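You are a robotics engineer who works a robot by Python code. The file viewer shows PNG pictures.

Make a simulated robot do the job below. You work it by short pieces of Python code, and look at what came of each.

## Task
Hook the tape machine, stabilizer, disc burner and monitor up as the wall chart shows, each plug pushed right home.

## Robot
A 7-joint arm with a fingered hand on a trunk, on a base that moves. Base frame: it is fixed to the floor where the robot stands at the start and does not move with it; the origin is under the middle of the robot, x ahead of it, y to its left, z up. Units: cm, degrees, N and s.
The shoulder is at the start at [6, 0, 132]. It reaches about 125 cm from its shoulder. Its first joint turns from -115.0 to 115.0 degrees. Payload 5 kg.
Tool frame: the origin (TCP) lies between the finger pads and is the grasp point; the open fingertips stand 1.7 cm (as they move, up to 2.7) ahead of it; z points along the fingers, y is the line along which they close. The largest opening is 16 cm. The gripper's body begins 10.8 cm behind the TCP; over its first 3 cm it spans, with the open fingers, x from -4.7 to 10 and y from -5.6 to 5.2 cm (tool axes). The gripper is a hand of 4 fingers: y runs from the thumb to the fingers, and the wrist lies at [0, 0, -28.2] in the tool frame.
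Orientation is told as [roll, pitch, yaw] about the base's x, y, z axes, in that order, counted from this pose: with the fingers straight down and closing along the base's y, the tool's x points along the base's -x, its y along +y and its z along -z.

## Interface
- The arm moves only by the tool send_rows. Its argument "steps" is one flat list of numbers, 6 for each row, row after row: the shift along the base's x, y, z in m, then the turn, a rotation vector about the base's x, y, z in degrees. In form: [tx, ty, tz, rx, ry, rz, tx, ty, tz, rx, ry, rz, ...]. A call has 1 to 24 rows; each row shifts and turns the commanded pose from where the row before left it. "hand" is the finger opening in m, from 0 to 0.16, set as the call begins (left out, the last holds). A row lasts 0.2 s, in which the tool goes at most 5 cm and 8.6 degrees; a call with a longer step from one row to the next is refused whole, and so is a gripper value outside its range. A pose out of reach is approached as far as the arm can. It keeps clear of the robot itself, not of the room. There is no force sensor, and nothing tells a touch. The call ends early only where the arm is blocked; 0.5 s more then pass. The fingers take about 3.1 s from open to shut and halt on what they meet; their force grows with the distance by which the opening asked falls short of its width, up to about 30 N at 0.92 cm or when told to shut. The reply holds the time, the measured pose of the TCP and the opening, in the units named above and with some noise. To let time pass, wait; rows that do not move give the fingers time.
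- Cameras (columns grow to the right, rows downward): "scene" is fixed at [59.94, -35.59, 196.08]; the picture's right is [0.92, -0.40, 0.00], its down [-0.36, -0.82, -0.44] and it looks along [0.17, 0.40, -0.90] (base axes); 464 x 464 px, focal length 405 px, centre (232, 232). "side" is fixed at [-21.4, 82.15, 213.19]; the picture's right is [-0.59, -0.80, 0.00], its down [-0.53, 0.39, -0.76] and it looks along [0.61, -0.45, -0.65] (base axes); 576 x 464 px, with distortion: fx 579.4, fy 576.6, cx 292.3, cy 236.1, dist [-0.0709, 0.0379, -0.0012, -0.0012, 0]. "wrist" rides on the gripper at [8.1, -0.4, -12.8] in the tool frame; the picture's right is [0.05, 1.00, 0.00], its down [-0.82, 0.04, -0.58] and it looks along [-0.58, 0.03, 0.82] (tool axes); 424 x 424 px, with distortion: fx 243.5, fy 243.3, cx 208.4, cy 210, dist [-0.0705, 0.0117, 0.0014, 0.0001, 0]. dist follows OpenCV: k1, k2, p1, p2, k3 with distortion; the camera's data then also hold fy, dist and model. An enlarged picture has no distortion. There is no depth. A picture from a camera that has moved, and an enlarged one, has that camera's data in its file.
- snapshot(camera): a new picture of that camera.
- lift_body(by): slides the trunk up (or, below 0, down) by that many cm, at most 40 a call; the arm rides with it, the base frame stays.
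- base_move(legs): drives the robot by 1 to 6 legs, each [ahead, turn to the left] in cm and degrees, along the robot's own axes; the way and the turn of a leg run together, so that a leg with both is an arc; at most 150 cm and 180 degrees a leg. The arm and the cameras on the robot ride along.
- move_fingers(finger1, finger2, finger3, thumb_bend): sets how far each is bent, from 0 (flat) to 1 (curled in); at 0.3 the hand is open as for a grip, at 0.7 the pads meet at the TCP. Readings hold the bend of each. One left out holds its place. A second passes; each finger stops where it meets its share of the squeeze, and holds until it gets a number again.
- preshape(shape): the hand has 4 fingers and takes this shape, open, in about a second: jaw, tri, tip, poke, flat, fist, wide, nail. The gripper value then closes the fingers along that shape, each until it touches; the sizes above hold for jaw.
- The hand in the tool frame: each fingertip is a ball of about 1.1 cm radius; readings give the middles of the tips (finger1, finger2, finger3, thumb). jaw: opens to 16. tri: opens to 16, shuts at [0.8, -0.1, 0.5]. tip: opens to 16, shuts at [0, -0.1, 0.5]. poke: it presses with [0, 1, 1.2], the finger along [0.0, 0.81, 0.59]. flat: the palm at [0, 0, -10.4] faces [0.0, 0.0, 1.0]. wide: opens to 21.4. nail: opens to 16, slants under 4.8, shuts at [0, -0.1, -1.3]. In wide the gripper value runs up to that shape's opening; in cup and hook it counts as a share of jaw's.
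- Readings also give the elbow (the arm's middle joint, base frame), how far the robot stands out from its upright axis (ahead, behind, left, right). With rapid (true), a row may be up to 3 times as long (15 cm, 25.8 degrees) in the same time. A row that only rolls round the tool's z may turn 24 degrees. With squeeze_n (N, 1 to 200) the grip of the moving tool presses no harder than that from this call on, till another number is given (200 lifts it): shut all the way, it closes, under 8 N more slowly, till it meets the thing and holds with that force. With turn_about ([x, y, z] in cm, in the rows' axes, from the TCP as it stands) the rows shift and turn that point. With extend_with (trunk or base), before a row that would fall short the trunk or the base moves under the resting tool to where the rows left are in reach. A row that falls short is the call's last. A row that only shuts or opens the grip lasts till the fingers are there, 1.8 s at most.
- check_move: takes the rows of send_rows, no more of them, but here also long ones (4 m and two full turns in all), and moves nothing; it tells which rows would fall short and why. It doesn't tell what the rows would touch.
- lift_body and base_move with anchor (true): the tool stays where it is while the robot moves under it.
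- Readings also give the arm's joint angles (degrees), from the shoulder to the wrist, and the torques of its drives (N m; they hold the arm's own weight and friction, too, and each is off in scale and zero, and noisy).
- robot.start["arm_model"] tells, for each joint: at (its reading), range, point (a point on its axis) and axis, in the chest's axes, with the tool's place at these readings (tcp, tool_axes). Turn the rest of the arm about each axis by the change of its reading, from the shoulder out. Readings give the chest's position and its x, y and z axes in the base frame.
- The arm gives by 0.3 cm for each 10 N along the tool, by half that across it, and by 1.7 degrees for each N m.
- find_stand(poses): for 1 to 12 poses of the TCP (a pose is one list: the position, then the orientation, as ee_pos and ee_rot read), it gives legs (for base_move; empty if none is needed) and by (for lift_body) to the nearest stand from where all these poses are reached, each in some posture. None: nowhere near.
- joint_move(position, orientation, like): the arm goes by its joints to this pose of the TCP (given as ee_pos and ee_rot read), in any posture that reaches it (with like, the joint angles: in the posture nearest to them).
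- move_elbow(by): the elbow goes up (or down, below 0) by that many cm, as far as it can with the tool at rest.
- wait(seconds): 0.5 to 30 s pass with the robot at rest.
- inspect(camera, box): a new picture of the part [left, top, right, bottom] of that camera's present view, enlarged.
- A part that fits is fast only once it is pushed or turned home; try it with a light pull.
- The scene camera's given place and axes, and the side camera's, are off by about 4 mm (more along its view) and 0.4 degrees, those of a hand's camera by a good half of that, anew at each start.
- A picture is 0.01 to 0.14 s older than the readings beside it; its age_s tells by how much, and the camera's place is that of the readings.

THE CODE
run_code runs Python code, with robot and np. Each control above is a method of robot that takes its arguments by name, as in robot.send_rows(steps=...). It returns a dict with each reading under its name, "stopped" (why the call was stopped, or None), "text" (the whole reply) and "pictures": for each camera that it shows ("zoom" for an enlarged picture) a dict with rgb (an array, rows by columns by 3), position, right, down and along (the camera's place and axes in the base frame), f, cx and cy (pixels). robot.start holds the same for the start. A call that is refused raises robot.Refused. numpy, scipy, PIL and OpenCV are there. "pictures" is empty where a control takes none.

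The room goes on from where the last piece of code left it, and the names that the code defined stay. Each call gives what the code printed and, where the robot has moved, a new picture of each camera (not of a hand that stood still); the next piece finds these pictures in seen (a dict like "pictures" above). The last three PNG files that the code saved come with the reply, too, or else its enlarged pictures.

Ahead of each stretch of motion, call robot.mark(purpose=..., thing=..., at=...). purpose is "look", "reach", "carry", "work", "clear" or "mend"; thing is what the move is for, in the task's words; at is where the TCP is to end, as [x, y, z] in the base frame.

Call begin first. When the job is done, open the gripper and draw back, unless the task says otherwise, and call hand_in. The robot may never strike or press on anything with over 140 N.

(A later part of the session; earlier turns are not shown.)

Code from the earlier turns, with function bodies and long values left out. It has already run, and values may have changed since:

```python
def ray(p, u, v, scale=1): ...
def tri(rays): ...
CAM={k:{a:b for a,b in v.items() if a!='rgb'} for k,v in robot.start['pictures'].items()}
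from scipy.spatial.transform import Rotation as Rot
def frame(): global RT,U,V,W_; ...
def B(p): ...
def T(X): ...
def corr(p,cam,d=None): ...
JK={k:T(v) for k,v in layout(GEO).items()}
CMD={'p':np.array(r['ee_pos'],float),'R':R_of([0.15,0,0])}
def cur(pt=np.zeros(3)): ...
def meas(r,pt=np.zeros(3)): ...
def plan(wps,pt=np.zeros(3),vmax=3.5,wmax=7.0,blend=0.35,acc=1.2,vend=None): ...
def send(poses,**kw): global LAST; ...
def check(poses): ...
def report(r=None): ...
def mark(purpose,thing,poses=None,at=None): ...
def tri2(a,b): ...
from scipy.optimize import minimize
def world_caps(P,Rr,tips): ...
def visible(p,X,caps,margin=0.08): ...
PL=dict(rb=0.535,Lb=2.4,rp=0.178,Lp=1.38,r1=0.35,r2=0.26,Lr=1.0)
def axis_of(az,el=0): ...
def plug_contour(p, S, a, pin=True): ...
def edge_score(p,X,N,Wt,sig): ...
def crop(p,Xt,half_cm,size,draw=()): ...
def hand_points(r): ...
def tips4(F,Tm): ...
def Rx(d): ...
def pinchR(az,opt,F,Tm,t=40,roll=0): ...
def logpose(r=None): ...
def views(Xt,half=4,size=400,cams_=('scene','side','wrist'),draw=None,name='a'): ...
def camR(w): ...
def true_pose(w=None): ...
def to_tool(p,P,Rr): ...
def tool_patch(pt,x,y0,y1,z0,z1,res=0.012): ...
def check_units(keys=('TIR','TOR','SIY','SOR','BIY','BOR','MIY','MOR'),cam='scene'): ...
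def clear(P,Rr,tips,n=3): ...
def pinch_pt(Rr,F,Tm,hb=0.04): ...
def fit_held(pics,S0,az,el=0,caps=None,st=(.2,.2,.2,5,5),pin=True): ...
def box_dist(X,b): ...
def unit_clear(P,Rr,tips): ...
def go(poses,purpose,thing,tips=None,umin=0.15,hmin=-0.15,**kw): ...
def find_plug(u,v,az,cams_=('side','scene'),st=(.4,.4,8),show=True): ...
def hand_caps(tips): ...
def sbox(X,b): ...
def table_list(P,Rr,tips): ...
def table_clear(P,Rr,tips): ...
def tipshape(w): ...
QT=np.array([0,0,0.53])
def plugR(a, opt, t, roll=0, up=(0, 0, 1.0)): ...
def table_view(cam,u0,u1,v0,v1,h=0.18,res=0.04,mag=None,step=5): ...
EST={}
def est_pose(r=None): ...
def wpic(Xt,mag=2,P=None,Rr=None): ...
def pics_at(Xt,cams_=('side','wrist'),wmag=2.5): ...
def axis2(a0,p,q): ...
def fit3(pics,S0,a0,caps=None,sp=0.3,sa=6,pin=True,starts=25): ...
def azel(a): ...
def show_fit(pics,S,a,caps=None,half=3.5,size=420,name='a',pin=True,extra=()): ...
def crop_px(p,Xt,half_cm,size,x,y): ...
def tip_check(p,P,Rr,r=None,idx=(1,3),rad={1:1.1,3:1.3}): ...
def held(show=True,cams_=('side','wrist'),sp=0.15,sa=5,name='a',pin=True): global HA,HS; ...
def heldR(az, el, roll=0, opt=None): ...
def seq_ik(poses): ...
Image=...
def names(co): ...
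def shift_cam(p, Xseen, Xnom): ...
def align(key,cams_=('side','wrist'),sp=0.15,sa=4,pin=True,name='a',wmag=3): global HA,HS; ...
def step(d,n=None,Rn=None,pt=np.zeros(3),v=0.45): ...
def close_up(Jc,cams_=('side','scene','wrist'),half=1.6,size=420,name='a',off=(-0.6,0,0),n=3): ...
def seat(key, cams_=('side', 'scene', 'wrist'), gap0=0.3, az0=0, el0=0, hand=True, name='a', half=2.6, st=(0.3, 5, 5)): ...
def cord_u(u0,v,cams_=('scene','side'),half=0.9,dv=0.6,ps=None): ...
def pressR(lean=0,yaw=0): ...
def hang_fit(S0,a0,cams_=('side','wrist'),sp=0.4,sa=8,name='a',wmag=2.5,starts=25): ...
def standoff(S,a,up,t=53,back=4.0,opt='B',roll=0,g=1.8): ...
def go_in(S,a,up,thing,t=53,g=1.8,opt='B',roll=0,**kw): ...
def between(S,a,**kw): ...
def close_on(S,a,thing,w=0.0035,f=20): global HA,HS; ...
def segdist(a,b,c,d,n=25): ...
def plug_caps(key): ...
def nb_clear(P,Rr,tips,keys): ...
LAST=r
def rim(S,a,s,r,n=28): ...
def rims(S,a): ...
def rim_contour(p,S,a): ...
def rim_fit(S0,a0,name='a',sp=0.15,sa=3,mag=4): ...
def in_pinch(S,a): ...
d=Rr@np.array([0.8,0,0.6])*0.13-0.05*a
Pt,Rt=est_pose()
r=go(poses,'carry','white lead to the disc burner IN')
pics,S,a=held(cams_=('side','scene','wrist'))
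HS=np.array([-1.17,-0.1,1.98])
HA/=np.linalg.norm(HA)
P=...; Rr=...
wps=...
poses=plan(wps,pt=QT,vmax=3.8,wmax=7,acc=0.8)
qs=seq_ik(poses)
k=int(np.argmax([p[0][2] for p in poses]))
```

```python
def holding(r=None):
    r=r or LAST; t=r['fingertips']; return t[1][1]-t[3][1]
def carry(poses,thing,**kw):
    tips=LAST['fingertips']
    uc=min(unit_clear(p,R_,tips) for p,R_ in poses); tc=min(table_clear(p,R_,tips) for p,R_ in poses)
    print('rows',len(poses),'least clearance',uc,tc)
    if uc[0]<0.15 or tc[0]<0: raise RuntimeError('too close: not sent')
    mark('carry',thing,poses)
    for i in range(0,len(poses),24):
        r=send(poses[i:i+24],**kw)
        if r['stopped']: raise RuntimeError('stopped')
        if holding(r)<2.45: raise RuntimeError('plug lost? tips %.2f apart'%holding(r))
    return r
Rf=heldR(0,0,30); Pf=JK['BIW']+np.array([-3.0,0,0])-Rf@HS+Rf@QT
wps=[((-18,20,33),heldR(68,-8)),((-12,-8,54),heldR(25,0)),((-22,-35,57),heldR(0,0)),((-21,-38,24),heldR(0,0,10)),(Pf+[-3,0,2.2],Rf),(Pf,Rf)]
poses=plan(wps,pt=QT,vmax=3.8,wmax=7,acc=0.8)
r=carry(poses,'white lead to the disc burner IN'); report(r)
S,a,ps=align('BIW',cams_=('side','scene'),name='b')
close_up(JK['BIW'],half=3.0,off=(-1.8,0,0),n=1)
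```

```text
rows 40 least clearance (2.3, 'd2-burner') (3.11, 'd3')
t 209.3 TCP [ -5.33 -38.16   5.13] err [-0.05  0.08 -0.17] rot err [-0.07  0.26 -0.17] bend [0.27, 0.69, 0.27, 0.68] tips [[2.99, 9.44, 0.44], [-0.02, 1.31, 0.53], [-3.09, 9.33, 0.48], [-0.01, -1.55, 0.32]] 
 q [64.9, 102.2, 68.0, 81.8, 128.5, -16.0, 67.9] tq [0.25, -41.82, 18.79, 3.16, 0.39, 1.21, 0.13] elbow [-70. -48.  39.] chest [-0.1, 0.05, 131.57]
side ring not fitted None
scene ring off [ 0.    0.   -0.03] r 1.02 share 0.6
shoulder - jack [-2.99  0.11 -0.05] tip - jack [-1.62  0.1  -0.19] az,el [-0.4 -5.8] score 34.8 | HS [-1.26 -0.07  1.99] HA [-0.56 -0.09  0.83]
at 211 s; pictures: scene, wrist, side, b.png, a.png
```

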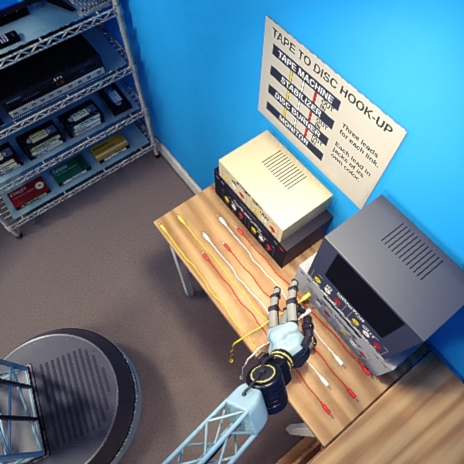

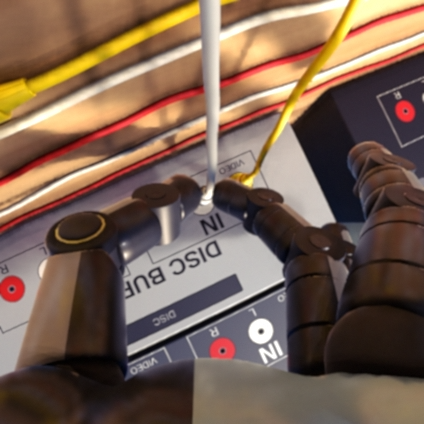

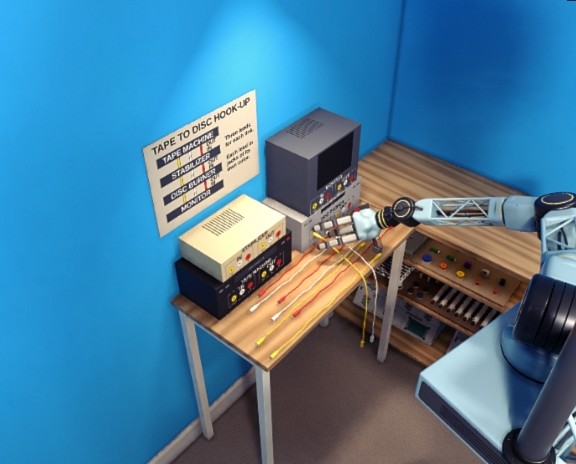

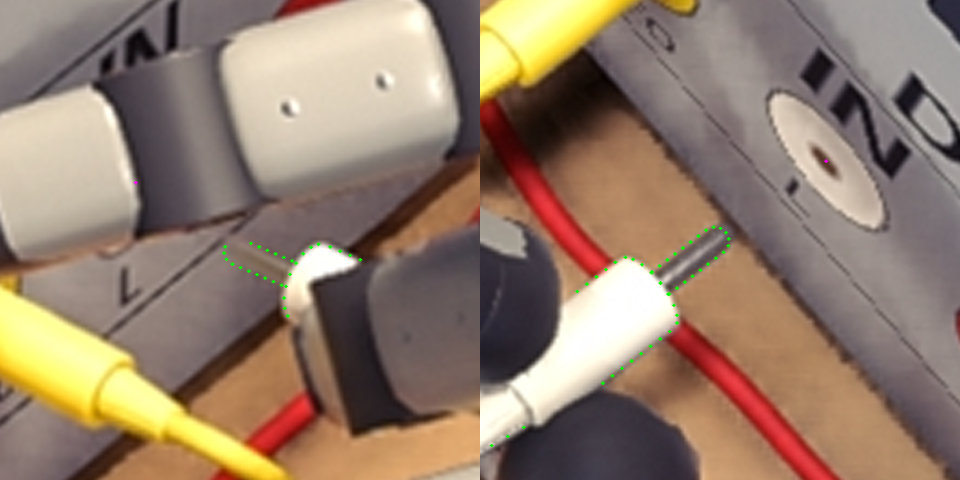

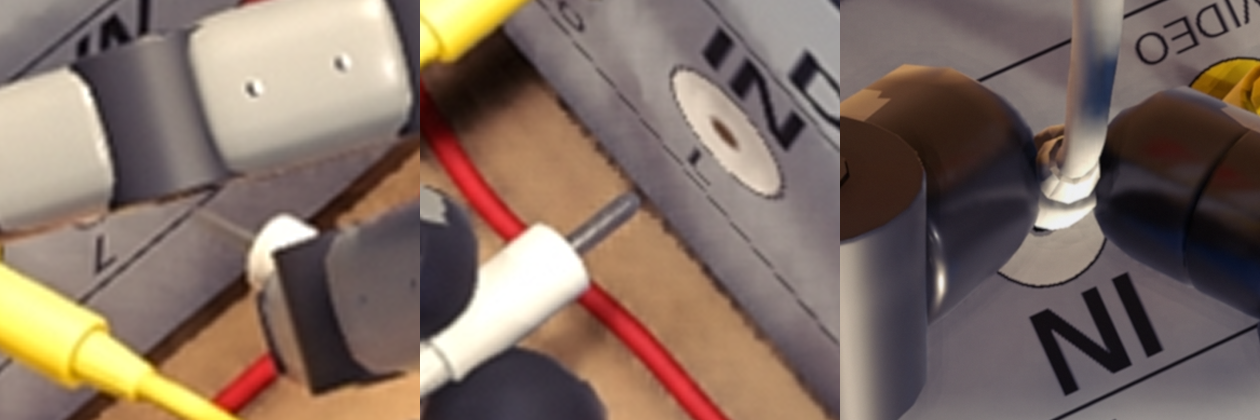

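```python
def ring_edge(q,Jc,caps=None,search=0.35,R=1.06,occ=None):
    # the ring's outline by its edge score, also when only an arc shows
    t=np.linspace(0,2*np.pi,72,endpoint=False); n=np.stack([0*t,np.cos(t),np.sin(t)],1); N=n@RT.T
    vis=visible(q,B(Jc+R*n),caps).astype(float)
    if occ is not None: vis*=visible(q,B(Jc+R*n),occ)
    def sc(x,sig=0.025): return -edge_score(q,B(Jc+[0,x[0],x[1]]+(R-0.035)*n),N,vis,sig)-edge_score(q,B(Jc+[0,x[0],x[1]]+(R+0.035)*n),N,vis,sig)
    g=np.arange(-search,search+1e-6,0.05); best=min((sc([i,j],0.04),i,j) for i in g for j in g)
    s=minimize(sc,best[1:],method='Nelder-Mead',options=dict(initial_simplex=np.array(best[1:])+np.array([[0,0],[0.03,0],[0,0.03]]),xatol=0.003,fatol=0.01))
    return Jc+[0,s.x[0],s.x[1]],vis.mean(),-s.fun/max(2*vis.sum(),1)
def any_contour(p,S,a,pin=True):
    d=S-T(p['position']); d/=np.linalg.norm(d)
    return rim_contour(p,S,a) if d@a>0.93 else plug_contour(p,S,a,pin)
def fit_any(ps,build,x0,steps,caps,pin=True,prior=0.5,starts=150):
    x0=np.array(x0,float); steps=np.array(steps,float); rng=np.random.default_rng(0); n=len(x0)
    def masks(x): return [visible(p,any_contour(p,*build(x),pin)[0],caps) for p in ps]
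    M=masks(x0)
    def sc(z,sig):
        S,a=build(x0+z*steps); t=0
        for p,mk in zip(ps,M):
            X,N,Wt=any_contour(p,S,a,pin)
            if len(Wt)==len(mk): t+=edge_score(p,X,N,Wt*mk,sig)
        return -t+prior*(z@z)
    zs=np.vstack([np.zeros(n),rng.normal(size=(starts,n))*0.7]); v=[sc(z,0.06) for z in zs]; best=[]
    for i in np.argsort(v)[:3]:
        s=minimize(sc,zs[i],args=(0.05,),method='Nelder-Mead',options=dict(initial_simplex=zs[i]+np.vstack([np.zeros(n),0.3*np.eye(n)]),xatol=0.03,fatol=0.03)); best.append((sc(s.x,0.03),s.x))
    z=min(best,key=lambda t:t[0])[1]; M=masks(x0+z*steps)
    s=minimize(sc,z,args=(0.028,),method='Nelder-Mead',options=dict(initial_simplex=z+np.vstack([np.zeros(n),0.1*np.eye(n)]),xatol=0.005,fatol=0.005))
    return x0+s.x*steps,-s.fun
def any_draw(q,S,a,caps,pin=True):
    X,N,Wt=any_contour(q,S,a,pin); return X[(Wt>0)&visible(q,X,caps)]
def ring_pics(key,Xt,S0,a0,cams_,caps,wmag=3.5):
    Jc=JK[key]; ps=[]; occ=[(B(S0),B(S0-3.3*a0),0.62,'plug'),(B(S0),B(S0+1.3*a0),0.25,'pin')]
    for c,q in zip(cams_,pics_at(Xt,cams_,wmag)):
        if c=='wrist':
            X,share,sc_=ring_edge(q,Jc,caps,0.45,occ=occ); print('wrist ring off',(X-Jc).round(2),'share %.2f score %.2f'%(share,sc_))
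            if share>0.12 and sc_>0.2: q=shift_cam(q,X,Jc)
        ps.append(q)
    return ps
def ring_pts(Jc):
    t=np.linspace(0,2*np.pi,24,endpoint=False); return B(Jc+1.06*np.stack([0*t,np.cos(t),np.sin(t)],1))
def align(key,cams_=('side','scene','wrist'),sp=0.15,sa=2.5,pin=True,name='a',update=False):
    global HS,HA
    Pt,Rt=est_pose(); caps=world_caps(Pt,Rt,LAST['fingertips']); S0=Pt+Rt@HS; a0=Rt@HA; Jc=JK[key]
    ps=ring_pics(key,(S0+Jc)/2-0.5*a0,S0,a0,cams_,caps)
    x,s=fit_any(ps,lambda x:(x[:3],axis2(a0,x[3],x[4])),np.r_[S0,0,0],[sp]*3+[sa]*2,caps,pin); S=x[:3]; a=axis2(a0,x[3],x[4])
    tip=S+PL['Lp']*a
    print('shoulder - jack',(S-Jc).round(2),'(expected',(S0-Jc).round(2),') tip - jack',(tip-Jc).round(2),'az,el',azel(a),'score',round(s,1),'| in hand',Rt.T@(S-Pt),Rt.T@a)
    if update: HA=Rt.T@a; HS=Rt.T@(S-Pt)
    Image.fromarray(np.hstack([crop(q,(S+Jc)/2-0.5*a,3.0,440,[(any_draw(q,S,a,caps,pin),(0,255,0)),(ring_pts(Jc),(255,0,255))]) for q in ps])).save(name+'.png')
    return S,a
HS=np.array([-1.2,-0.1,1.98]); HA=np.array([-0.61,-0.05,0.79]); HA/=np.linalg.norm(HA)
S,a=align('BIW')
```

```text
wrist ring off [ 0.   -0.03 -0.1 ] share 0.31 score 0.43
shoulder - jack [-2.98  0.1  -0.05] (expected [-3.04  0.1  -0.1 ] ) tip - jack [-1.6   0.08 -0.1 ] az,el [-0.9 -2.1] score 44.0 | in hand [-1.27 -0.08  2.  ] [-0.61 -0.07  0.79]
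at 211 s; pictures: a.png
```

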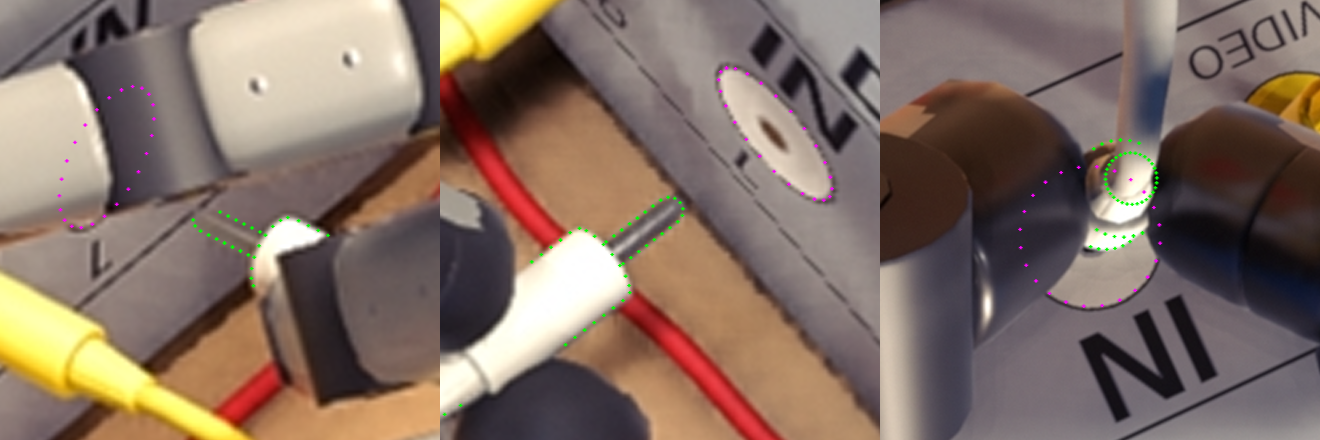

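```python
def aim(key,S,a,tip_u,k=0.7,v=0.5):
    # rows that put the pin's tip on the jack's axis at tip_u and turn the plug (most of the way) square
    Pc,Rc=cur(); tip=S+PL['Lp']*a; pt=EST['R'].T@(tip-EST['P']); ax=np.cross(a,[1.,0,0])
    return step(JK[key]+[tip_u,0,0]-tip,Rn=Rot.from_rotvec(ax*k).as_matrix()@Rc,pt=pt,v=v)
HS=EST['R'].T@(S-EST['P']); HA=EST['R'].T@a
r=go(aim('BIW',S,a,-0.25),'work','white plug into the disc burner IN'); report(r)
S,a=align('BIW',sp=0.1,sa=1.5); close_up(JK['BIW'],half=1.8,name='b')
```

```text
rows 3 least clearance (1.19, 'd2-burner') (3.12, 'd3')
t 212.0 TCP [ -3.86 -38.45   5.22] err [ 0.07 -0.1  -0.09] rot err [-0.15  0.5  -0.32] bend [0.27, 0.69, 0.27, 0.68] tips [[2.99, 9.44, 0.44], [-0.02, 1.31, 0.53], [-3.09, 9.33, 0.48], [-0.01, -1.55, 0.32]] 
 q [64.2, 104.4, 70.5, 79.3, 128.3, -17.6, 65.2] tq [0.9, -41.51, 18.3, 3.24, 0.45, 1.23, 0.15] elbow [-69. -47.  38.] chest [-0.11, 0.05, 131.58]
wrist ring off [ 0.   -0.15 -0.02] share 0.21 score 0.54
shoulder - jack [-1.52 -0.06  0.02] (expected [-1.5  -0.16  0.08] ) tip - jack [-0.14 -0.07  0.  ] az,el [-0.6 -0.7] score 43.6 | in hand [-1.18 -0.01  2.05] [-0.61 -0.07  0.79]
at 212 s; pictures: scene, wrist, side, a.png, b.png
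```

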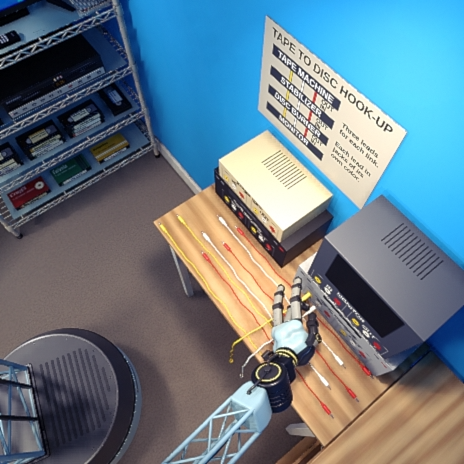

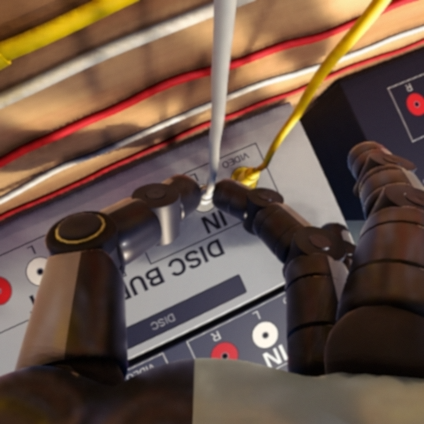

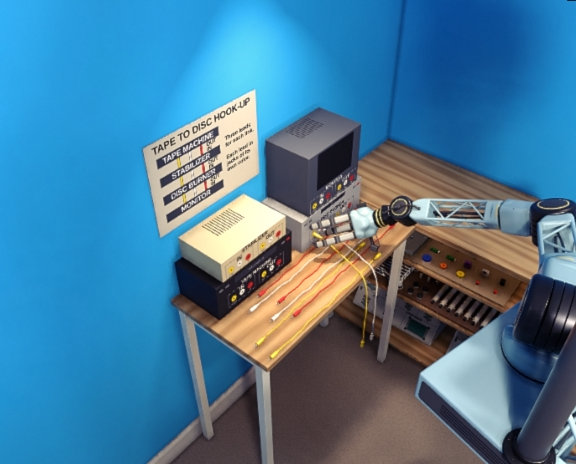

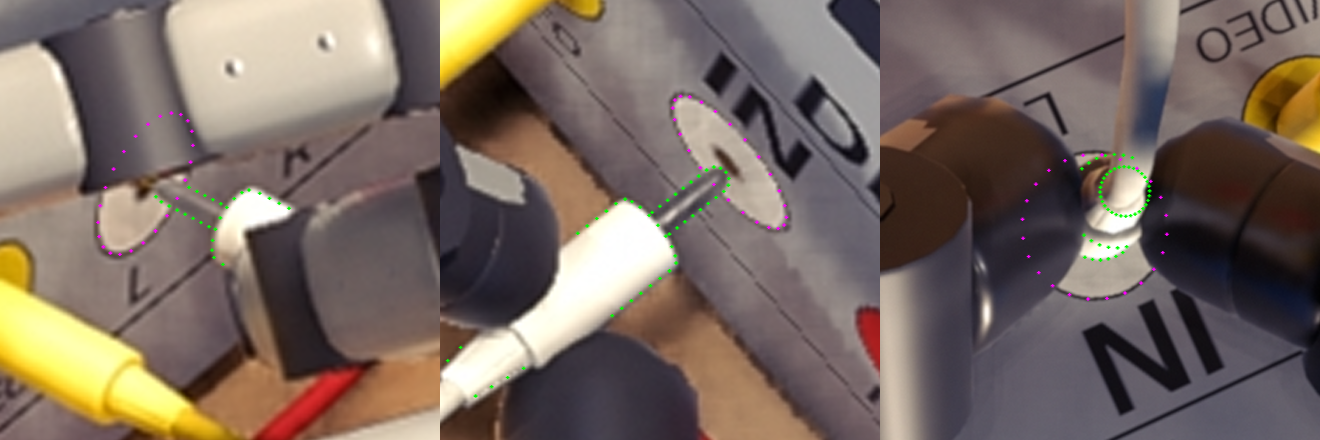

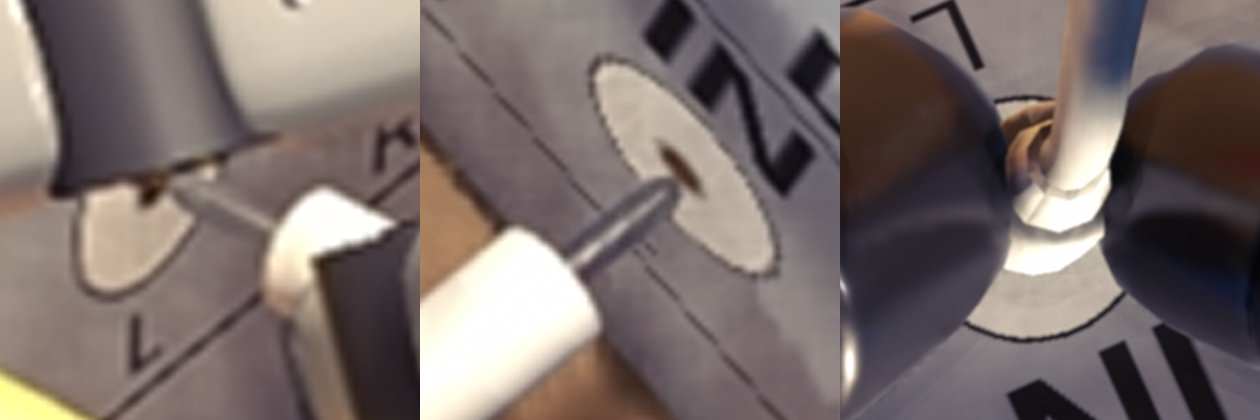

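```python
P,Rr=cur()
r=go([(P+np.array(d),Rr) for d in ([0.05,0.05,0],[0.3,0.05,0],[0.58,0.05,0])],'work','white plug into the disc burner IN'); report(r)
def straighten():
    global LAST
    r=robot.move_fingers(finger1=0.0,finger3=0.0); LAST=r; print('bend',r['bend'],'tips apart %.2f'%holding(r),r['fingertips']); return r
P_,R_=meas(r); print('lag',(P_-cur()[0]))
if (P_-cur()[0])[0]>-0.2: r=straighten()
def seat(key,cams_=('side','scene','wrist'),gap0=0.3,name='a',st=(0.25,2.5,2.5)):
    Jc=JK[key]; Pt,Rt=est_pose(); caps=world_caps(Pt,Rt,LAST['fingertips']); e=np.array([1.,0,0])
    ps=ring_pics(key,Jc-1.2*e,Jc-gap0*e,e,cams_,caps)
    build=lambda x:(Jc-x[0]*axis_of(x[1],x[2]),axis_of(x[1],x[2]))
    x,s=fit_any(ps,build,[gap0,0,0],st,caps,pin=False); S,a=build(x)
    print(key,'gap %.2f az %.1f el %.1f score %.1f'%(*x,s), '| in hand',Rt.T@(S-Pt),Rt.T@a)
    Image.fromarray(np.hstack([crop(q,Jc-1.2*e,2.6,420,[(any_draw(q,S,a,caps,False),(0,255,0)),(ring_pts(Jc),(255,0,255))]) for q in ps])).save(name+'.png')
    return x
x_=seat('BIW',gap0=0.92)
```

```text
rows 3 least clearance (0.61, 'd2-burner') (3.13, 'd3')
t 212.8 TCP [ -3.49 -38.31   5.18] err [-0.14  0.   -0.13] rot err [-0.15  0.5  -0.32] bend [0.27, 0.69, 0.27, 0.68] tips [[2.99, 9.44, 0.44], [-0.02, 1.31, 0.53], [-3.09, 9.33, 0.48], [-0.01, -1.55, 0.32]] 
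 q [63.7, 104.5, 70.7, 78.8, 128.3, -17.7, 65.2] tq [0.52, -41.81, 18.91, 3.52, 0.53, 1.43, 0.11] elbow [-68. -47.  37.] chest [-0.09, 0.05, 131.57]
lag [-0.14  0.   -0.13]
bend [0.02, 0.69, 0.02, 0.68] tips apart 2.86 [[2.97, 12.5, -1.51], [-0.02, 1.31, 0.53], [-3.03, 12.47, -1.57], [-0.01, -1.55, 0.32]]
wrist ring off [ 0.   -0.17 -0.05] share 0.22 score 0.55
BIW gap 1.11 az -1.0 el 0.3 score 35.3 | in hand [-1.26  0.02  2.1 ] [-0.62 -0.07  0.78]
at 214 s; pictures: scene, wrist, side, a.png
```

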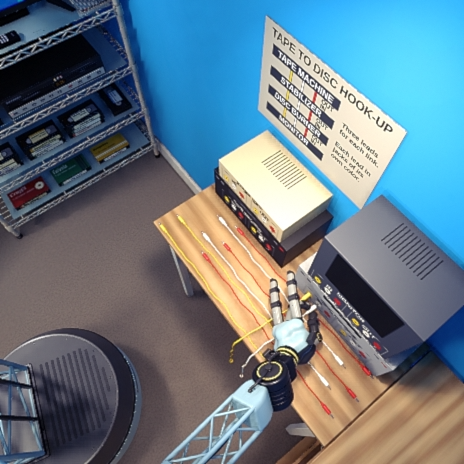

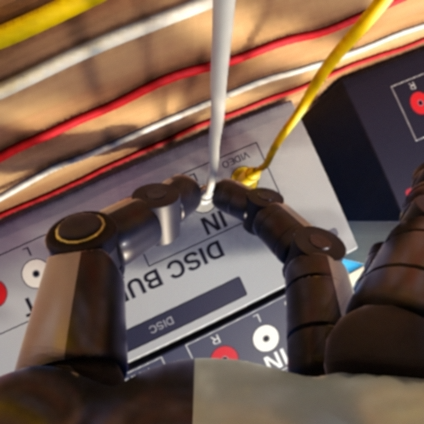

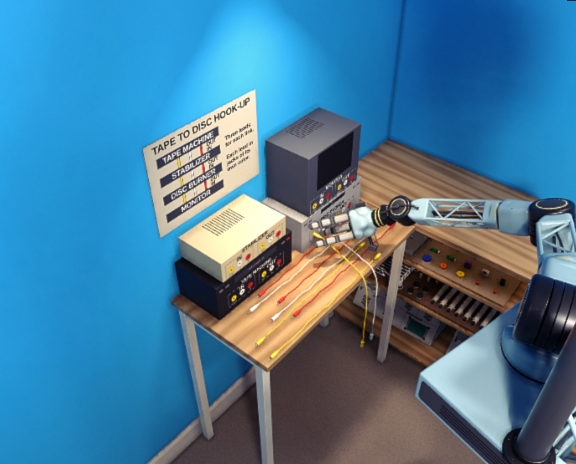

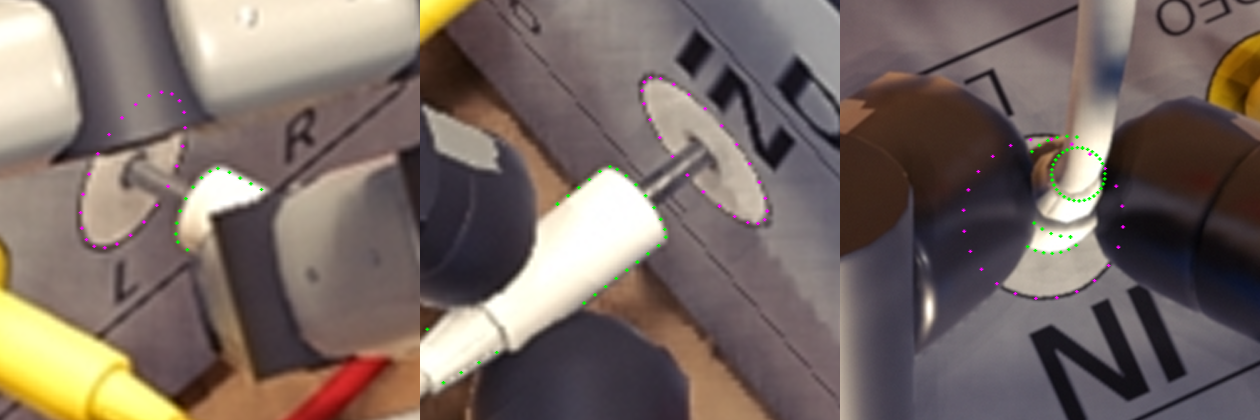

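```python
r=go(step([1.5,0,0.12],n=5),'work','white plug into the disc burner IN',umin=-0.6); report(r)
x_=seat('BIW',gap0=0.1,st=(0.15,2,2))
```

```text
rows 5 least clearance (0.2, 'd3-burner') (3.16, 'd3')
t 215.2 TCP [ -2.35 -38.42   5.29] err [-0.5  -0.12 -0.14] rot err [-0.21  0.53 -0.1 ] bend [0.01, 0.69, 0.01, 0.68] tips [[3.03, 12.61, -1.55], [-0.02, 1.31, 0.53], [-3.03, 12.47, -1.57], [-0.01, -1.55, 0.32]] 
 q [62.3, 104.8, 71.6, 76.9, 128.6, -18.7, 65.0] tq [-2.47, -44.06, 22.53, 2.32, 0.73, 3.2, 0.1] elbow [-67. -47.  37.] chest [-0.14, 0.04, 131.57]
wrist ring off [ 0.   -0.15 -0.02] share 0.19 score 0.52
BIW gap 0.12 az 0.1 el -1.7 score 31.9 | in hand [-1.07 -0.01  2.01] [-0.59 -0.07  0.8 ]
at 215 s; pictures: scene, wrist, side, a.png
```

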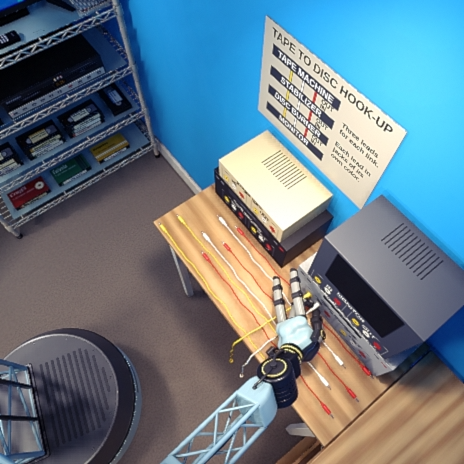

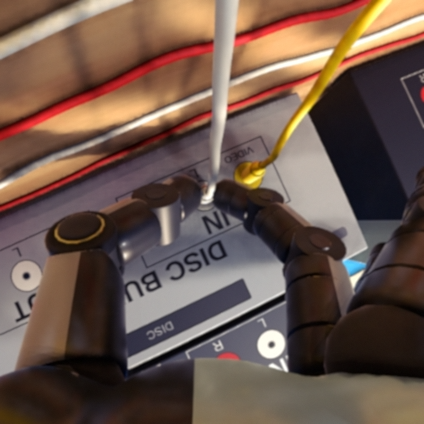

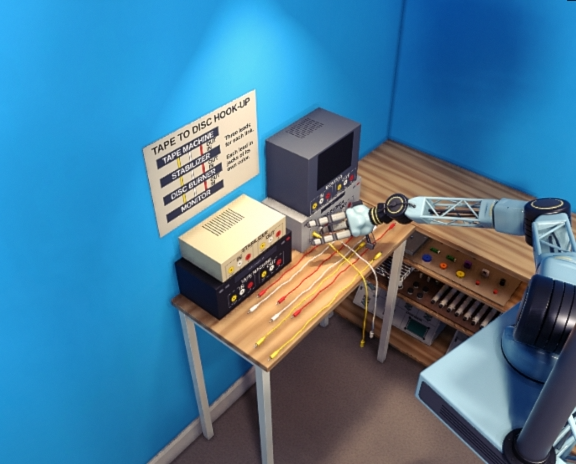

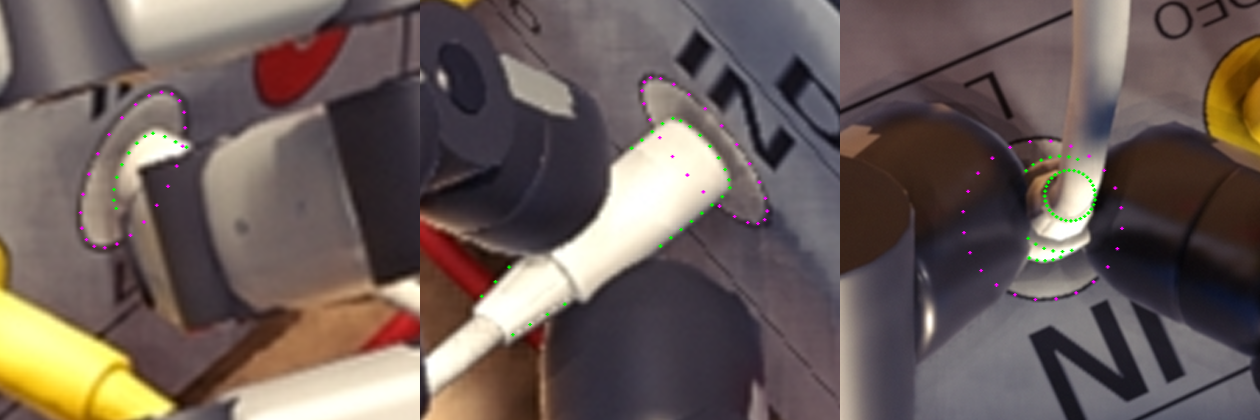

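```python
r=go(step([0.3,0,0.02],n=1),'work','white plug into the disc burner IN',umin=-0.6); report(r)
x_=seat('BIW',gap0=0.08,st=(0.1,2,2),name='b')
if x_[0]<0.1:
    lag=(cur()[0]-meas(r)[0])[0]
    r=go(step([-lag-0.22,0,-0.12],n=3),'work','white plug in the disc burner IN (light pull)',umin=-0.6); report(r)
    x_=seat('BIW',gap0=0.08,st=(0.1,2,2))
print(find_plug(-15.87,-4.77,90))
for v in (-10.3,-15.3): print(v,cord_u(-15.8,v))
```

```text
rows 1 least clearance (-0.1, 'd3-burner') (3.27, 'd3')
t 215.6 TCP [ -2.17 -38.37   5.3 ] err [-0.62 -0.06 -0.15] rot err [-0.16  0.62 -0.1 ] bend [0.01, 0.69, 0.01, 0.68] tips [[3.03, 12.61, -1.55], [-0.02, 1.31, 0.53], [-3.03, 12.47, -1.57], [-0.01, -1.55, 0.32]] 
 q [62.1, 104.8, 71.6, 76.6, 128.6, -18.8, 65.1] tq [-3.7, -45.87, 25.38, 2.63, 0.94, 4.65, 0.07] elbow [-67. -47.  37.] chest [-0.07, -0.03, 131.59]
wrist ring off [ 0.   -0.19 -0.04] share 0.21 score 0.43
BIW gap 0.02 az 0.1 el -1.5 score 31.5 | in hand [-1.03  0.06  1.99] [-0.6  -0.06  0.8 ]
rows 3 least clearance (0.18, 'd3-burner') (3.15, 'd3')
t 216.5 TCP [ -2.34 -38.23   5.18] err [ 0.05  0.08 -0.15] rot err [-0.24  0.32 -0.32] bend [0.01, 0.69, 0.01, 0.67] tips [[3.03, 12.61, -1.55], [-0.02, 1.31, 0.53], [-3.03, 12.47, -1.57], [0.05, -1.6, 0.35]] 
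 q [62.5, 104.9, 71.4, 77.2, 128.4, -18.3, 65.1] tq [0.98, -41.34, 17.4, 4.17, 0.49, 0.56, 0.06] elbow [-68. -47.  37.] chest [-0.02, -0.0, 131.54]
wrist ring off [ 0.   -0.09 -0.06] share 0.21 score 0.55
BIW gap 0.02 az -1.3 el 0.4 score 33.4 | in hand [-1.24 -0.1   2.  ] [-0.62 -0.07  0.78]
plug [-15.84  -4.79  89.13] 64.6
(array([-15.84,  -4.79,   0.58]), array([0.02, 1.  , 0.  ]), np.float64(89.13307384713582))
-10.3 [-15.8, -15.67]
-15.3 [-15.84, -15.84]
at 217 s; pictures: scene, wrist, side, a.png, b.png
```

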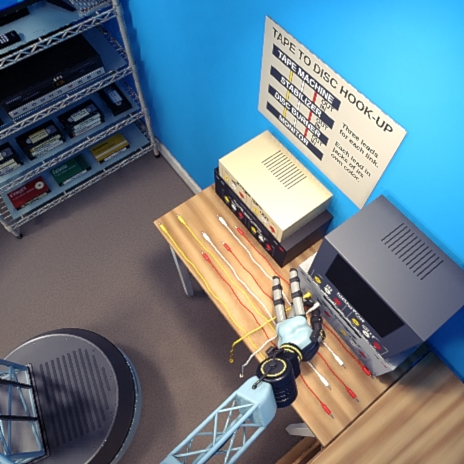

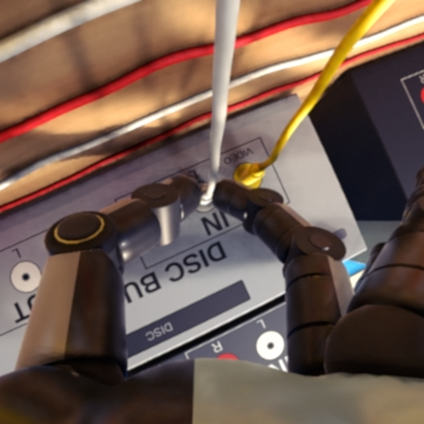

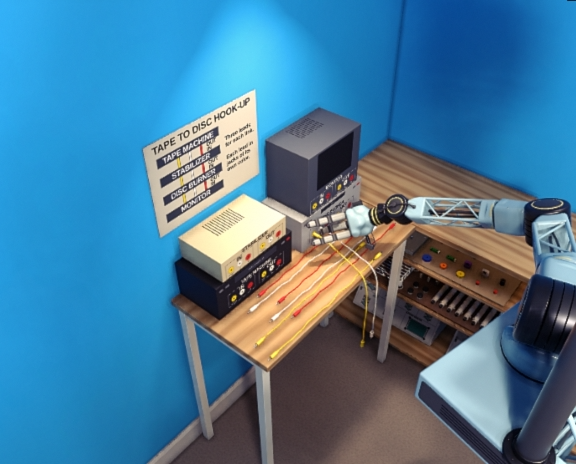

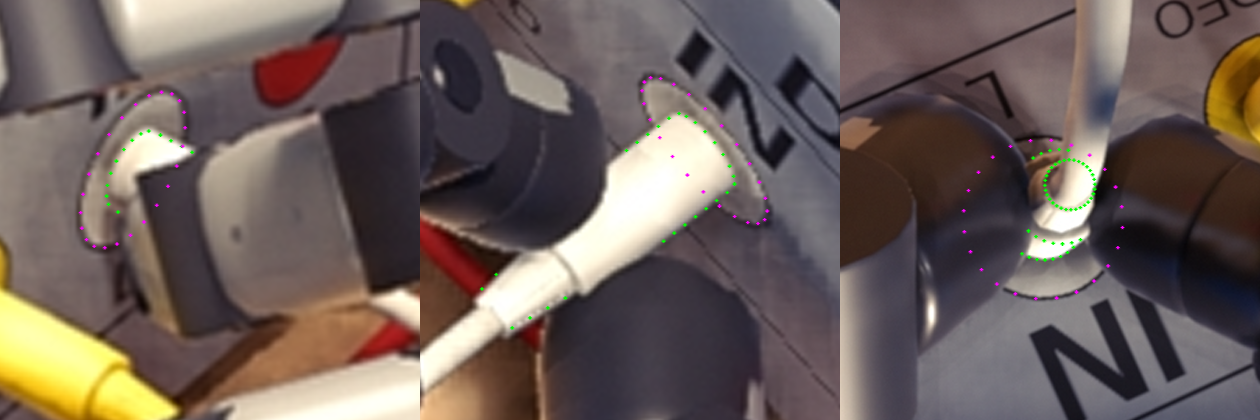

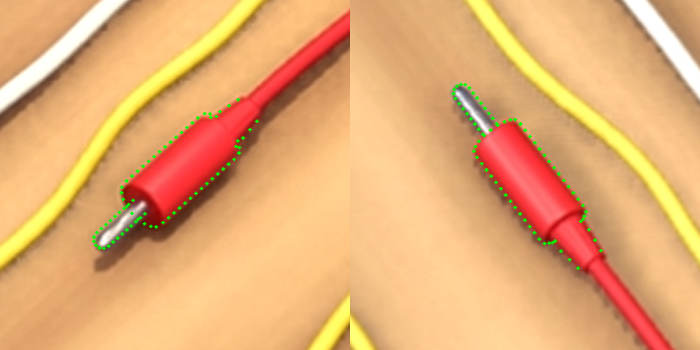

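```python
def pressR(lean=0,yaw=0,opt='B'):
    Rp=np.array([[1,0,0],[0,-1,0],[0,0,-1.]]) if opt=='B' else np.array([[-1,0,0],[0,1,0],[0,0,-1.]])
    return Rot.from_euler('z',yaw,degrees=True).as_matrix()@Rot.from_euler('y',-lean,degrees=True).as_matrix()@Rp
def let_go(wps,thing_from,thing_to,hand=0.02,back=(-3.5,0,4.5),purpose='reach',vmax=3.8,keys=(),pt=np.zeros(3)):
    P,Rr=cur(pt); Pc,Rc=cur(); tp=tipshape(hand*100)
    poses=plan([(P+np.array(back),Rr)]+wps,pt=pt,vmax=vmax,wmax=7.5,acc=0.9)
    print('rows',len(poses),'units',min(unit_clear(p,R_,tp) for p,R_ in poses[1:]),'table',min(table_clear(p,R_,tp) for p,R_ in poses),'plugs',min([nb_clear(p,R_,tp,keys)[0] for p,R_ in poses[:8]]) if keys else '')
    if min(unit_clear(p,R_,tp) for p,R_ in poses[1:])[0]<0.2 or min(table_clear(p,R_,tp) for p,R_ in poses)[0]<0.2: raise RuntimeError('too close')
    mark('clear',thing_from,[(P+np.array(back)-Rr@pt,Rr)])
    r=send([(Pc,Rc)],hand=hand)
    if r['stopped']: raise RuntimeError('stopped')
    print('opened to',r['grip_width'],r['bend'])
    if r['grip_width']<1.5: r=send([(Pc,Rc)]); print('opened to',r['grip_width'])
    mark(purpose,thing_to,poses); r=send(poses)
    if r['stopped']: raise RuntimeError('stopped')
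    report(r); return r
r=let_go([((-13,-24,10),pressR(15,0,'A')),((-15.8,-12.9,3.4),pressR(0,0,'A'))],'white plug','red lead',back=(-3.2,-1.5,4.0),keys=('BIY',))
Pt,Rt=est_pose(); print('est',Pt,'cmd',cur()[0])
x_=seat('BIY',cams_=('side','scene'),gap0=0.05,st=(0.1,2,2),name='b'); x_=seat('BIW',cams_=('side','scene'),gap0=0.05,st=(0.1,2,2))
```

```text
rows 15 units (1.94, 'd3-burner') table (1.65, 'd3') plugs (np.float64(0.84), 'd1-BIY')
opened to 1.87 [0.01, 0.65, 0.01, 0.65]
t 221.6 TCP [-15.8  -12.92   3.33] err [-0.   -0.02 -0.07] rot err [-0.3   0.2  -0.11] bend [0.01, 0.65, 0.01, 0.65] tips [[2.99, 12.53, -1.5], [0.03, 1.97, 0.49], [-3.03, 12.47, -1.57], [-0.07, -2.37, 0.33]] 
 q [23.9, 70.5, 39.4, 95.4, 113.4, -41.2, 127.9] tq [1.18, -42.48, 11.73, -5.86, 0.06, -0.04, -0.13] elbow [-43. -29.  65.] chest [0.01, -0.14, 131.8]
est [-15.76 -12.93   3.33] cmd [-15.8 -12.9   3.4]
BIY gap 0.03 az -0.3 el -0.4 score 26.6 | in hand [-15.78 -21.54  -1.61] [-1. -0.  0.]
BIW gap 0.04 az -1.2 el -0.6 score 25.0 | in hand [-15.78 -25.13  -1.59] [-1.   -0.02  0.01]
at 222 s; pictures: scene, wrist, side, b.png, a.png
```

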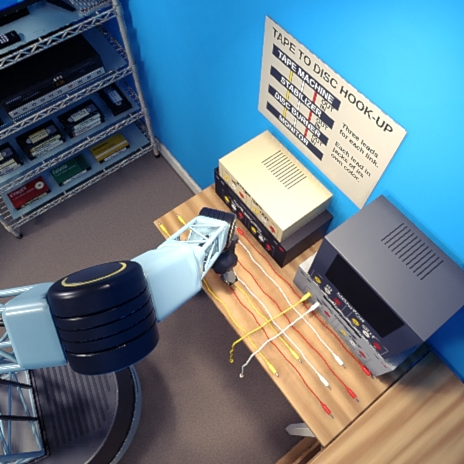

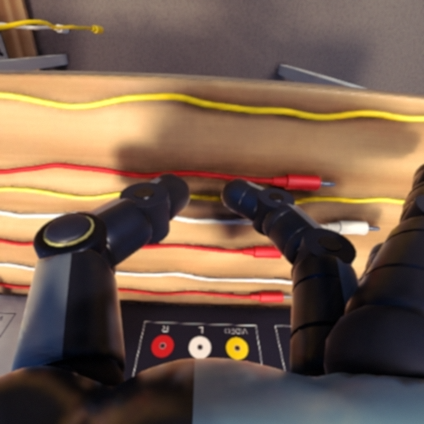

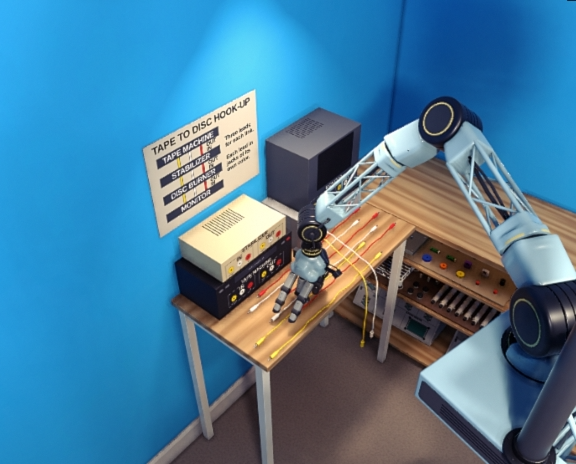

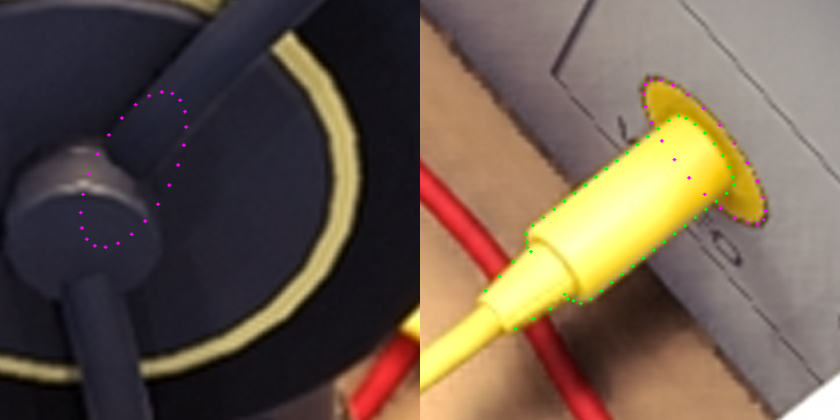

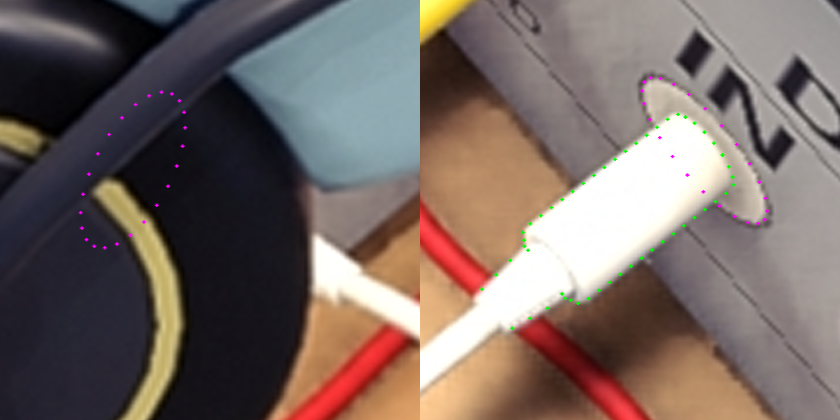

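```python
def slide(u,v_tcp,ends,thing,h=1.89,hand=0.026,lift=(0,0.5,3.2),vmax=2.4):
    # ends: further (u,v) of the TCP, the last at the table's edge
    P,Rr=cur(); err=EST['P']-P; err[1]=0; err[2]=0.5*err[2]-0.06
    p0=np.array([u,v_tcp,h])-err
    poses=[((P+p0)/2+[0,0,-0.2],Rr),(p0+[0,0,0.2],Rr),(p0,Rr),(p0,Rr)]
    CM=dict(CMD); CMD['p']=B(p0); st=plan([(np.array([e[0],e[1],p0[2]]),Rr) for e in ends],vmax=vmax,acc=0.5); CMD.update(CM)
    pe=st[-1][0]; lift=np.array(lift)
    poses+=st+[(pe,Rr),(pe+0.15*lift*[0,0,1],Rr),(pe+0.5*lift,Rr),(pe+0.85*lift,Rr),(pe+lift,Rr)]
    r=go(poses,'work',thing+' (slide it to the edge)',hand=hand); report(r); return r
r=slide(-15.8,-12.9,[(-17.2,-2),(-17.3,15.8)],'red lead')
S,a=hang_fit([-17.4,19.15,-7.7],axis_of(90,-69),sp=0.7,sa=7,starts=80)
```

```text
rows 26 least clearance (9.42, 'box-stab') (0.36, 'd3')
t 227.9 TCP [-17.35  16.24   5.07] err [-0.05 -0.06 -0.12] rot err [-0.3   0.2  -0.11] bend [0.01, 0.63, 0.01, 0.63] tips [[2.99, 12.53, -1.5], [0.01, 2.39, 0.63], [-3.03, 12.47, -1.57], [-0.01, -2.56, 0.44]] 
 q [0.4, 69.5, 41.4, 96.3, 113.5, -42.9, 152.5] tq [1.31, -43.06, 11.9, -5.84, 0.08, 0.06, -0.11] elbow [-36. -10.  66.] chest [0.08, -0.05, 131.75]
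plug: shoulder [-17.3   19.12  -7.68] az,el [ 93.4 -69. ] score 49.7
at 229 s; pictures: scene, wrist, side, a.png
```

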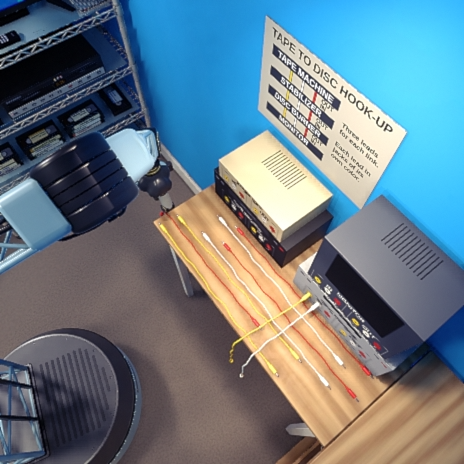

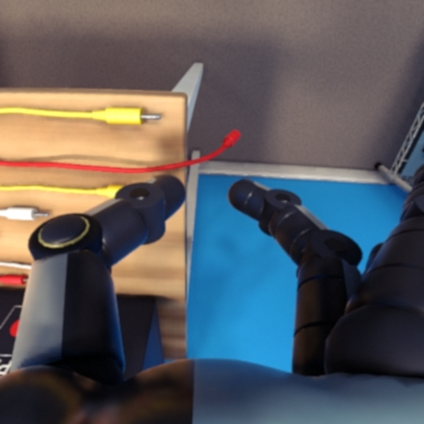

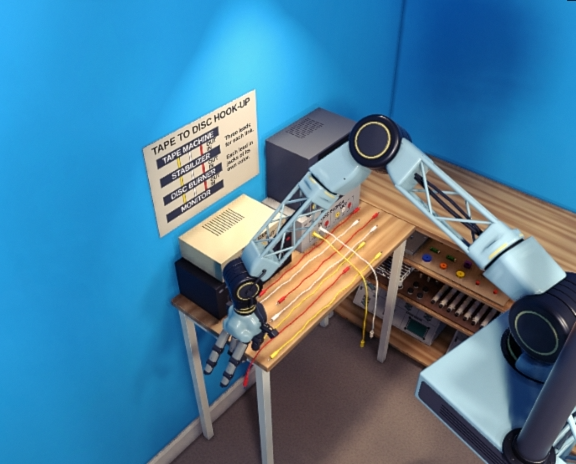

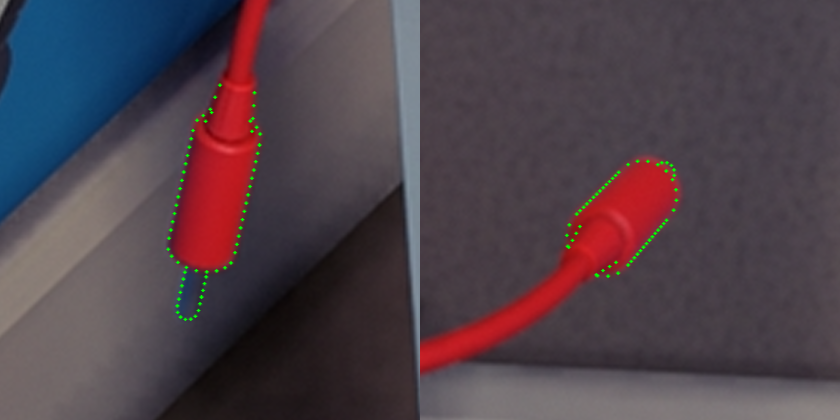

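```python
QP={'B':QT.copy(),'A':QT-0.10*np.array([0.8,0,0.6])}
def reach_left(S,a,opt,thing,t=53,g=1.75):
    err=0.5*(EST['P']-cur()[0])+0.5*np.array([0,-0.08,-0.1])
    Pg,Rg=standoff(S,a,(0,1,0),t,3.5,opt,0,g); M,_=standoff(S,a,(0,1,0),t,0,opt,0,g)
    poses=plan([(Pg+[0,0.9,5.0],Rot.from_euler('z',-20,degrees=True).as_matrix()@Rg),(Pg-err,Rg),(M-err,Rg)],pt=QP[opt],vmax=3.0,wmax=8,acc=0.7)
    r=go(poses,'reach',thing); report(r); return r
r=reach_left(S,a,'A','red plug',g=1.7)
S,a=rim_fit(S,a,sp=0.12,sa=2); in_pinch(S,a)
```

```text
rows 17 least clearance (11.83, 'p3-tape') (2.74, 'd3')
t 232.4 TCP [-17.28  18.52  -5.61] err [-0.04 -0.09 -0.08] rot err [-0.22 -0.44 -0.15] bend [0.01, 0.63, 0.01, 0.63] tips [[2.99, 12.53, -1.5], [0.01, 2.39, 0.63], [-3.03, 12.47, -1.57], [-0.01, -2.56, 0.44]] 
 q [-8.7, 84.6, 43.0, 82.6, 99.6, -60.4, 72.2] tq [1.3, -45.06, 11.73, -4.0, -0.18, -0.57, 0.04] elbow [-33.  -3.  53.] chest [0.03, -0.1, 131.94]
rims: shoulder [-17.32  19.23  -7.64] az,el [ 96.2 -67.9] score 28.3
g 1.77  across -0.07  along the pinch -0.02  tilt 51.8
at 232 s; pictures: scene, wrist, side, a.png
```

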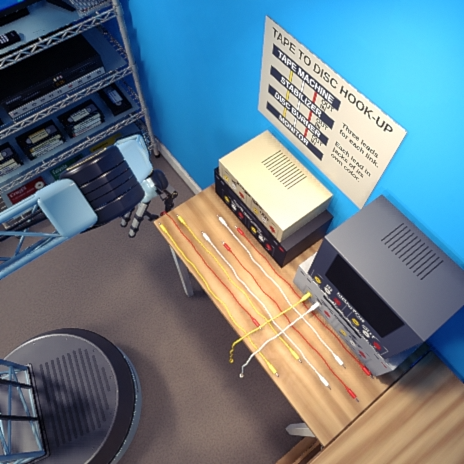

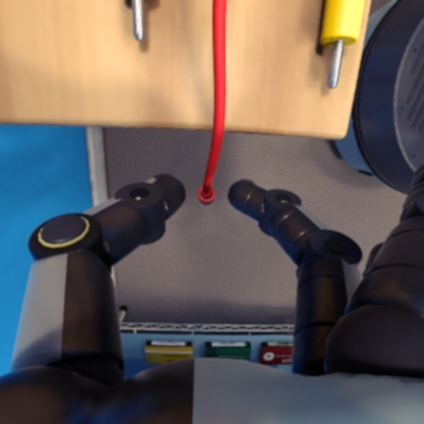

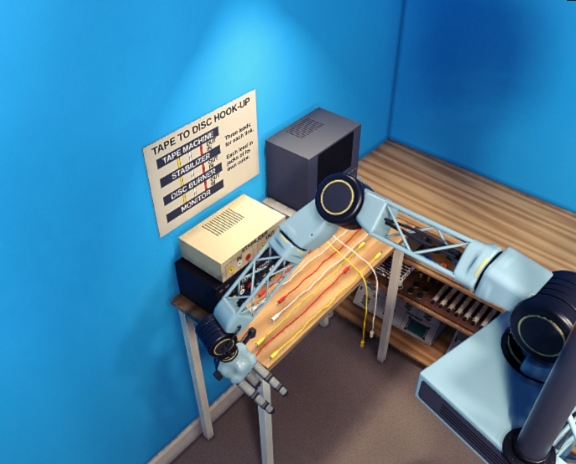

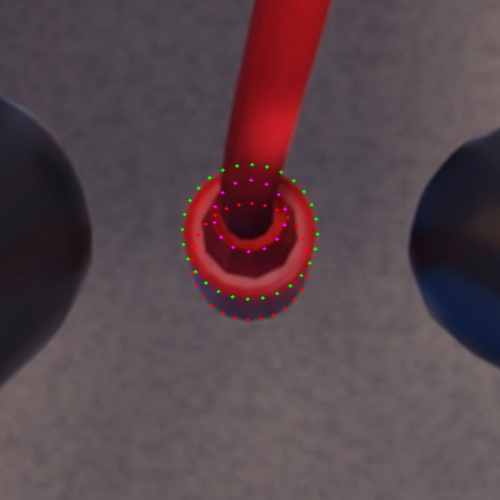

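```python
def pinch(S,a,thing,w=0.0048,d=None,purpose='reach'):
    global HS,HA
    Pt,Rt=EST['P'],EST['R']; d=np.zeros(3) if d is None else d; HS=Rt.T@(S-Pt-d); HA=Rt.T@a
    HA[1]=-0.045; HA/=np.linalg.norm(HA); HS[1]=-0.12
    P,Rr=cur(); r=go([(P+d,Rr)]*5,purpose,thing,hand=w); print('closed: tips %.2f apart, width'%holding(r),r['grip_width'],r['bend']); return r
r=pinch(S,a,'red plug')
poses=plan([((-17.4,21,3),heldR(88,-52)),((-17.3,22,14),heldR(80,-25))],pt=QT,vmax=3.2,wmax=6,acc=0.7)
r=carry(poses,'red lead to the disc burner IN'); report(r)
pics,S,a=held()
cs=corr(CAM['side'],'side'); cc=corr(CAM['scene'],'scene')
X,e=tri([ray(cs,372,338),ray(cc,240.5,375)]); print(T(X),e)
```

```text
rows 5 least clearance (13.09, 'p3-tape') (3.11, 'p0')
closed: tips 2.87 apart, width 0.69 [0.24, 0.69, 0.25, 0.68]
rows 12 least clearance (13.6, 'p3-tape') (2.13, 'm0')
t 237.4 TCP [-17.33  21.8   14.39] err [ 0.01  0.04 -0.09] rot err [-0.21 -0.16 -0.16] bend [0.27, 0.69, 0.27, 0.68] tips [[3.01, 9.41, 0.52], [-0.02, 1.31, 0.64], [-2.99, 9.38, 0.45], [-0.04, -1.58, 0.27]] 
 q [20.8, 77.0, 63.8, 105.3, 106.9, -36.2, 65.0] tq [1.12, -37.95, 17.27, -2.21, 0.13, 1.02, 0.01] elbow [-40. -26.  61.] chest [-0.05, 0.01, 131.61]
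held: shoulder [-1.17  0.06  1.74] axis [-0.59 -0.04  0.81] tilt 54.0 yaw -2.1 g 1.71 off the pinch line [-0.16  0.18 -0.11] score 24.9 | world [-17.17  23.57  13.4 ] [ 80.2 -27.3]
[-25.84 -36.99 -32.72] [0.25, 0.25]
at 238 s; pictures: scene, wrist, side, a.png
```

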